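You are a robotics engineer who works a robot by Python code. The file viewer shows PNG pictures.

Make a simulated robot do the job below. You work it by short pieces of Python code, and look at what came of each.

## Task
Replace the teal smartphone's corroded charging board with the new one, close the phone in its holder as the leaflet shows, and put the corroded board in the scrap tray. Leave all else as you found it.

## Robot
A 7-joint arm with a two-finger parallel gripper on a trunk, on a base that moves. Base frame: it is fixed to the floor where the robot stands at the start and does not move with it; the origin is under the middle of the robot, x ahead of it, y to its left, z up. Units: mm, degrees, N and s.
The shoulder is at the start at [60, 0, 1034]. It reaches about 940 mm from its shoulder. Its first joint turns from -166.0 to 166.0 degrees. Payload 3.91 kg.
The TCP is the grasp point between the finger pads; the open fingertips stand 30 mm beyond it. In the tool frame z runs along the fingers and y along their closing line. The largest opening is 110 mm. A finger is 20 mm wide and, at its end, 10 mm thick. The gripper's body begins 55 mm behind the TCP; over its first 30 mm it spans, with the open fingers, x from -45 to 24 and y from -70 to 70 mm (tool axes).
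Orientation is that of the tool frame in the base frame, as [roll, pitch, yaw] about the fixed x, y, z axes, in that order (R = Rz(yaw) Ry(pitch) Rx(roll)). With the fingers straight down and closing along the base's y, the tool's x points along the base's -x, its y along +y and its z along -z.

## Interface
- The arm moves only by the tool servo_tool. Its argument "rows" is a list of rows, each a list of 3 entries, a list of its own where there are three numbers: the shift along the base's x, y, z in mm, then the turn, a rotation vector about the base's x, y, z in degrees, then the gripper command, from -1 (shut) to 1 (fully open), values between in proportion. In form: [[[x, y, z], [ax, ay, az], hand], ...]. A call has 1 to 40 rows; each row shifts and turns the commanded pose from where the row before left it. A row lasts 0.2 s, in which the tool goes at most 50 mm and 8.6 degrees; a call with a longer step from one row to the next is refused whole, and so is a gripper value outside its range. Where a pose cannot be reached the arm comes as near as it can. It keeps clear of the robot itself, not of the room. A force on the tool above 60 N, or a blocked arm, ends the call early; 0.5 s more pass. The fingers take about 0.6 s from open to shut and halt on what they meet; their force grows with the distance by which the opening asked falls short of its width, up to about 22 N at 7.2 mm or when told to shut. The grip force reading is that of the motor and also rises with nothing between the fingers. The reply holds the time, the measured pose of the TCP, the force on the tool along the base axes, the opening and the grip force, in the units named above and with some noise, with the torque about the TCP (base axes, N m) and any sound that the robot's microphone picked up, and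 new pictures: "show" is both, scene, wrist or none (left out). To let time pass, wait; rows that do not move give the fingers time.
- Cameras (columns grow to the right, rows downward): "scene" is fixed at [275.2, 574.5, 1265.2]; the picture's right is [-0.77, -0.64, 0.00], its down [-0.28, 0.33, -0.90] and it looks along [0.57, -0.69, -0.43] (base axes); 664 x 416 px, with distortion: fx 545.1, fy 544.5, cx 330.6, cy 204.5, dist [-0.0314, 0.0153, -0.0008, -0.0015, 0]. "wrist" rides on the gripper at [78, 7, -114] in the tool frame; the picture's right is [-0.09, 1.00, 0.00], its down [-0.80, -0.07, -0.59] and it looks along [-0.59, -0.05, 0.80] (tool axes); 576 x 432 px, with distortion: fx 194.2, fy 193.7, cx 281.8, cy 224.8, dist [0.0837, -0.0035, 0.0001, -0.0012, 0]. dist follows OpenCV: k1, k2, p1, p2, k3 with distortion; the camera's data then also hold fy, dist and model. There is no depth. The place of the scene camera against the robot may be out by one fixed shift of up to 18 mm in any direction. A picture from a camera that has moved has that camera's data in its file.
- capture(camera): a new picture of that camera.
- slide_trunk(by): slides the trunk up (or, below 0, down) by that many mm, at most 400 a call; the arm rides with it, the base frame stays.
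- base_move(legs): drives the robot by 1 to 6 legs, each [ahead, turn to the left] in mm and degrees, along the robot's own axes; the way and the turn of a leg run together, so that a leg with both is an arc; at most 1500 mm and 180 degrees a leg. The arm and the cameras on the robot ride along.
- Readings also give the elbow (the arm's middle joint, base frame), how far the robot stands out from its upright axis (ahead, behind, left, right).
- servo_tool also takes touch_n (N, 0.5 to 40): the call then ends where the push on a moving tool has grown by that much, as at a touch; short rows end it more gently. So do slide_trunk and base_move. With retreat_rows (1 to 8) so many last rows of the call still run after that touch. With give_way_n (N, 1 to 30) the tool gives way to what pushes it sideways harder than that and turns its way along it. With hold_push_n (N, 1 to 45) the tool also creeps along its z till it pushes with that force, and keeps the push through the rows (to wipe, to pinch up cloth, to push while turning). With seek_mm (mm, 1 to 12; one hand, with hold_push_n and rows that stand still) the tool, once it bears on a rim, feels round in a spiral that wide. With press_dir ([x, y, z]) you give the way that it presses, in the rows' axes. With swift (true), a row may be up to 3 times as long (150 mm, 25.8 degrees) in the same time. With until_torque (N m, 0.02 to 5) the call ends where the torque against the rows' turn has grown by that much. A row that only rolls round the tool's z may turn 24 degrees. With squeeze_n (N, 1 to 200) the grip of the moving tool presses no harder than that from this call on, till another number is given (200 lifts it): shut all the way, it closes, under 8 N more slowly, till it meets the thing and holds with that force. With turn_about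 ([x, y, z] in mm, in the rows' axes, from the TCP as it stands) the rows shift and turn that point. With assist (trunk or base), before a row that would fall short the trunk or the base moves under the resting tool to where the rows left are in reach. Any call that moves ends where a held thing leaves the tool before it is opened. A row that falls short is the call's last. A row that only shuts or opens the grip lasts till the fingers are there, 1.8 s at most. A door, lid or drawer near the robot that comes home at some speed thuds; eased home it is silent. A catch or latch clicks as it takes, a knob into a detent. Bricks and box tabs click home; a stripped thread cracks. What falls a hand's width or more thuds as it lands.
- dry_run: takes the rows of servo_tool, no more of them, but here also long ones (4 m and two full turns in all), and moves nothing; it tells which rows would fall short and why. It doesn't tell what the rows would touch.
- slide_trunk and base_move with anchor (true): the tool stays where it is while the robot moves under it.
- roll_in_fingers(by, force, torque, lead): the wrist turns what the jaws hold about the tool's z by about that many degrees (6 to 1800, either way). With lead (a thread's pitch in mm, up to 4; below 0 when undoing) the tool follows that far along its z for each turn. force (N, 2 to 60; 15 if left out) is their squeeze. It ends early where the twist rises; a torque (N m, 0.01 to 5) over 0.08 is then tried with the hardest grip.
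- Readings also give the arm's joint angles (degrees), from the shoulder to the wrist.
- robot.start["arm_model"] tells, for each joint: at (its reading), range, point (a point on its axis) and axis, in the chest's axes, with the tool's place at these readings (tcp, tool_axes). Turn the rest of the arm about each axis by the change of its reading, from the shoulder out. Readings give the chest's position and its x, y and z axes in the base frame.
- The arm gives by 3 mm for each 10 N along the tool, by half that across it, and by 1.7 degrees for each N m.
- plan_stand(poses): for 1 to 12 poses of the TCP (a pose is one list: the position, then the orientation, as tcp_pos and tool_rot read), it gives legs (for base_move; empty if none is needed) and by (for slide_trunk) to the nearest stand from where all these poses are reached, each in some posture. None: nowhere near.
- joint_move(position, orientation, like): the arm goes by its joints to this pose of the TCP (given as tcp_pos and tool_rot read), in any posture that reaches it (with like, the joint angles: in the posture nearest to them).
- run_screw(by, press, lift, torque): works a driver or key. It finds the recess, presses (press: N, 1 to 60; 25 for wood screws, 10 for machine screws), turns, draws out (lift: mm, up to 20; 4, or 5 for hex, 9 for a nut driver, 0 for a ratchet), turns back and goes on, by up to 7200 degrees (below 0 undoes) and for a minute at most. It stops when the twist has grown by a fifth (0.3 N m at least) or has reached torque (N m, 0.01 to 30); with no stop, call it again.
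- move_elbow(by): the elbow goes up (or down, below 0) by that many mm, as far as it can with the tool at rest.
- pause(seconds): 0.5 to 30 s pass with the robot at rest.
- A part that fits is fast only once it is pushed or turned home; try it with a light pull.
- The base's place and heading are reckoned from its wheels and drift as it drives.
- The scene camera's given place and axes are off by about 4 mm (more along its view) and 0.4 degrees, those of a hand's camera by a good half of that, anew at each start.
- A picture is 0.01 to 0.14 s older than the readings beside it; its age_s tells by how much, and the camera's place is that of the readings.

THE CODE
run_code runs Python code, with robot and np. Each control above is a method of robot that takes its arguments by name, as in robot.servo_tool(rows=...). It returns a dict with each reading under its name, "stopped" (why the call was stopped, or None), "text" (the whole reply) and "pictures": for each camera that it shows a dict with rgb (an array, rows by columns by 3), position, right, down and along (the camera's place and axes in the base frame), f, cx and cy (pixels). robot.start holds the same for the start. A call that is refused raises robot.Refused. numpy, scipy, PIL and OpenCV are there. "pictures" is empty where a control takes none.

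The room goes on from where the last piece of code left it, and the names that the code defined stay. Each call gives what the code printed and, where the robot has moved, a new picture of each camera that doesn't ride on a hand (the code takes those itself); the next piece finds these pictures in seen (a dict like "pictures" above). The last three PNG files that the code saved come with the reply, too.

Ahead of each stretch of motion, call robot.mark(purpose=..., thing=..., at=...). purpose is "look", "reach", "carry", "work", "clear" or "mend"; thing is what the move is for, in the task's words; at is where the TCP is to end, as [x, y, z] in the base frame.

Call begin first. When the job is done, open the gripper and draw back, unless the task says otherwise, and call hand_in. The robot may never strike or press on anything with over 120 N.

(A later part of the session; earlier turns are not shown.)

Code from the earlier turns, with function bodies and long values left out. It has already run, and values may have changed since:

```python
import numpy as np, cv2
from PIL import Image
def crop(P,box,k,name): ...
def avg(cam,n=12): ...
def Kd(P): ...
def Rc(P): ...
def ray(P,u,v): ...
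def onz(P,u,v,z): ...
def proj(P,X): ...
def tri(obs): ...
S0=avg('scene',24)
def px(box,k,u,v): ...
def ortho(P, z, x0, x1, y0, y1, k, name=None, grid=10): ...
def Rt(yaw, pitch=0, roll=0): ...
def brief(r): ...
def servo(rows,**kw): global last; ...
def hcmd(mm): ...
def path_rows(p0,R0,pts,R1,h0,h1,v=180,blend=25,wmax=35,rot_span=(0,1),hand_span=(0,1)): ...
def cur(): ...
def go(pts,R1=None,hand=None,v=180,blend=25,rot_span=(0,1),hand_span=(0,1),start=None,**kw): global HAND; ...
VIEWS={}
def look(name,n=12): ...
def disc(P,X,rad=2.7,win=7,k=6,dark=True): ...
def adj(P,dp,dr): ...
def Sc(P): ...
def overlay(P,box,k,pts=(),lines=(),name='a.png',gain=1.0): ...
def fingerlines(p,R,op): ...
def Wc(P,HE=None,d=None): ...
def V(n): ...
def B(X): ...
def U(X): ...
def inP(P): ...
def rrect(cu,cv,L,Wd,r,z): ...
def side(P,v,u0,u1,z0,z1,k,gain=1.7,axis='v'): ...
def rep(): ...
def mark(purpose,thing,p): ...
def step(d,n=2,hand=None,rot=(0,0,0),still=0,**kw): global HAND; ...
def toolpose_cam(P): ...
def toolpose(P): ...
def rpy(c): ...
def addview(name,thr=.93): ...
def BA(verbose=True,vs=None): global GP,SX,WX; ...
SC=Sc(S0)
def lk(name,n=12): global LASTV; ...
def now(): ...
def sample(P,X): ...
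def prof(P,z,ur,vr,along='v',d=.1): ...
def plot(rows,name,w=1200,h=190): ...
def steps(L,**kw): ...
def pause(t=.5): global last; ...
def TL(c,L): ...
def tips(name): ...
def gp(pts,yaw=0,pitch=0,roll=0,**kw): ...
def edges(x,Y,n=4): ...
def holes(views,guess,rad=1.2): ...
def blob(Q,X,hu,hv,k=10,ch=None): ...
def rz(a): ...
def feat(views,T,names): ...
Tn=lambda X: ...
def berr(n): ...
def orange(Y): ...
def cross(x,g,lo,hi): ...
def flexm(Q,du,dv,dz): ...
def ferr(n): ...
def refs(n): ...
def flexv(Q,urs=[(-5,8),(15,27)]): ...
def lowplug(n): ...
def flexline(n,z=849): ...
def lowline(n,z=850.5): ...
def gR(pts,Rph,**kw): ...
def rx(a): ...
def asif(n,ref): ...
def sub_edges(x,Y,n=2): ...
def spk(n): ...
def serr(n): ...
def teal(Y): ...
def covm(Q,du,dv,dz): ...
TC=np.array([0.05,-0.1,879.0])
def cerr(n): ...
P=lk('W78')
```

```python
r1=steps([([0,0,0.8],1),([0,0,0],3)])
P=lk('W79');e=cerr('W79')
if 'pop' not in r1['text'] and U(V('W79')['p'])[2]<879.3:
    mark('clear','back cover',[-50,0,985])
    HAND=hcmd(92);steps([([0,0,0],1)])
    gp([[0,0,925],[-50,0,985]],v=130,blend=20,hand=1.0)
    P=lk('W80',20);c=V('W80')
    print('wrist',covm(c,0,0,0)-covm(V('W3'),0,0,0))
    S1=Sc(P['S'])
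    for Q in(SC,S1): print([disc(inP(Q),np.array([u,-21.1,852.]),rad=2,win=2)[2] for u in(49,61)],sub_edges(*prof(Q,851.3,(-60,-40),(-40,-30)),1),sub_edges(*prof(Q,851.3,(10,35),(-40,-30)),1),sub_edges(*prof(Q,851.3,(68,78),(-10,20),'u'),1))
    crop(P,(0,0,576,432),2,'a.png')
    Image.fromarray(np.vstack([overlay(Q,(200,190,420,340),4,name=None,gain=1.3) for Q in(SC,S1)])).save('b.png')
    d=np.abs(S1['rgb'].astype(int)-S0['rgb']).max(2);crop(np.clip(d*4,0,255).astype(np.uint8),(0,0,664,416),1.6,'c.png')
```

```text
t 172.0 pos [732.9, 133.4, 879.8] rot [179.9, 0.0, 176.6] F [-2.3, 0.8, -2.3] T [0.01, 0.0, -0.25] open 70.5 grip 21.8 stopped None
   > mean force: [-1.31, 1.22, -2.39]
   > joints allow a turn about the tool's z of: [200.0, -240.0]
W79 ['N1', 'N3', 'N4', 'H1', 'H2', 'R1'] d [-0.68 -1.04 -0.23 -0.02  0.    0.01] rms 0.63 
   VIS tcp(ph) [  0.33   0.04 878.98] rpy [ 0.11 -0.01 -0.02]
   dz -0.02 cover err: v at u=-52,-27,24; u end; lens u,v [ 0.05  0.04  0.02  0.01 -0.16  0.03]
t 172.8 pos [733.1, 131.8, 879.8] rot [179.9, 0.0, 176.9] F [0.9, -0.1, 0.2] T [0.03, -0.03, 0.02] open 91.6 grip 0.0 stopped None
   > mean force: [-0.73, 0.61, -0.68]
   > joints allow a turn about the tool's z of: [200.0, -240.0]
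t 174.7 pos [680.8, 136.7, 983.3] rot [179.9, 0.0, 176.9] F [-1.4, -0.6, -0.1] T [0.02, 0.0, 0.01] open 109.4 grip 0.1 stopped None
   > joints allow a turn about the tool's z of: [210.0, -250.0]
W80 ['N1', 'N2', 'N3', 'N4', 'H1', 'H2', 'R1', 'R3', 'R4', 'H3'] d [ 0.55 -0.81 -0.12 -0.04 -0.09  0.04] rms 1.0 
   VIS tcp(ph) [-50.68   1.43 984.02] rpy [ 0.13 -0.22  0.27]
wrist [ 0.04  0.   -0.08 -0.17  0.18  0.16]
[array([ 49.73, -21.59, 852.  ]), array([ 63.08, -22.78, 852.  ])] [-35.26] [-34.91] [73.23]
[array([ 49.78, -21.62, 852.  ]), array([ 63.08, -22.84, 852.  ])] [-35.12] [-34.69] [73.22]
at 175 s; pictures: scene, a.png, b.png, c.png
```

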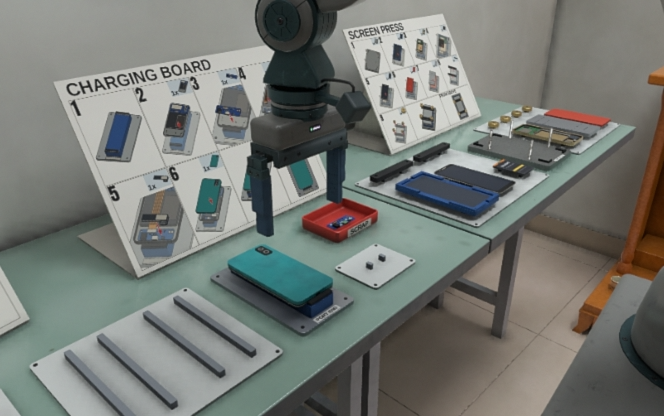

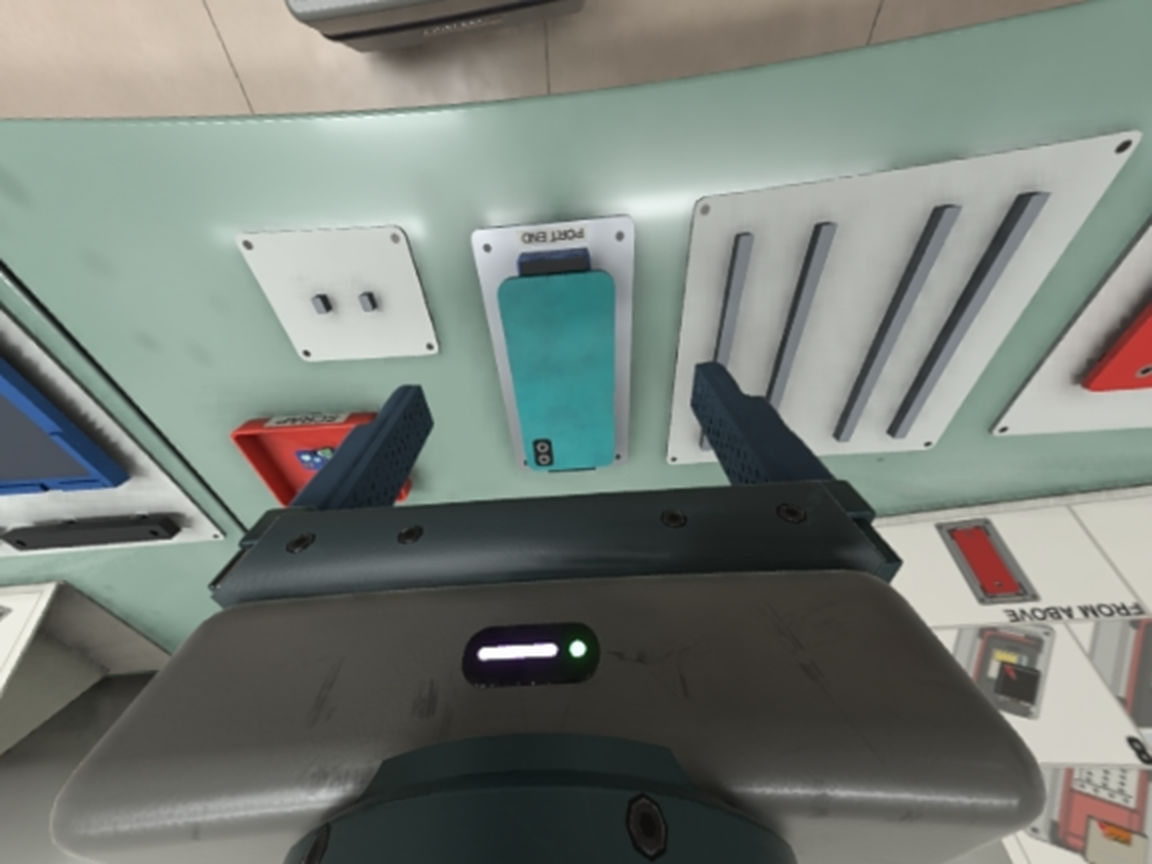

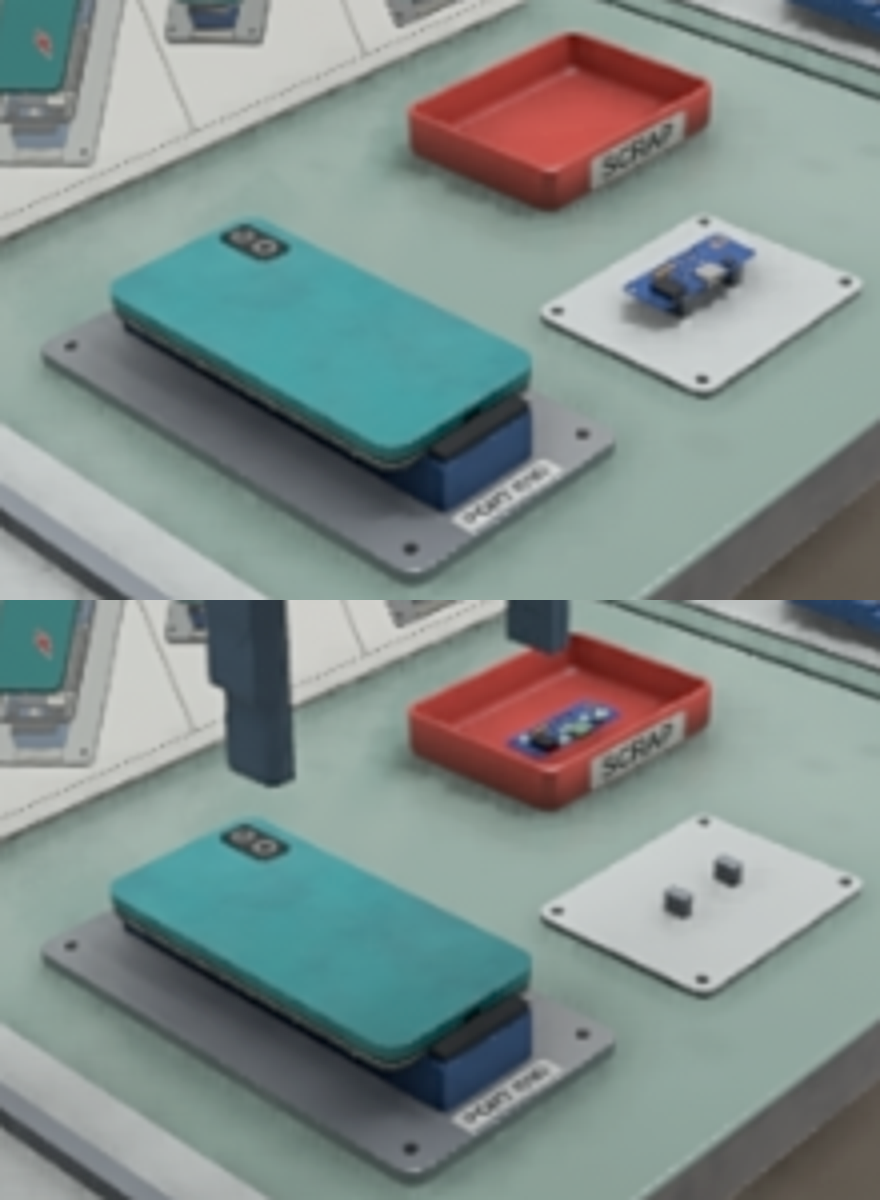

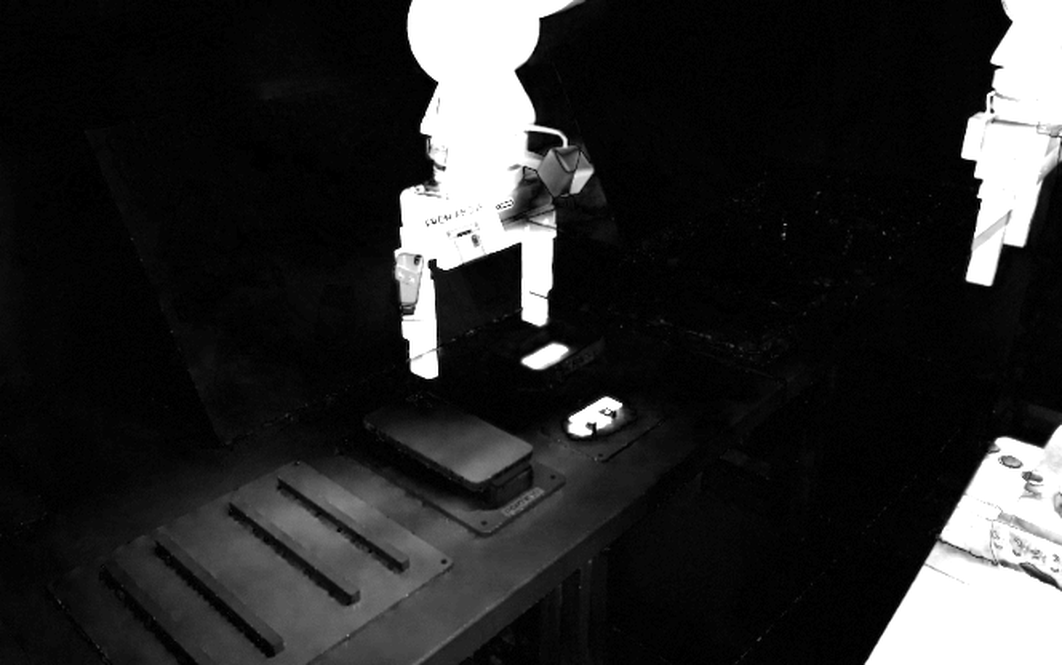

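Request:
hand_in()

```text
Handed in.
```

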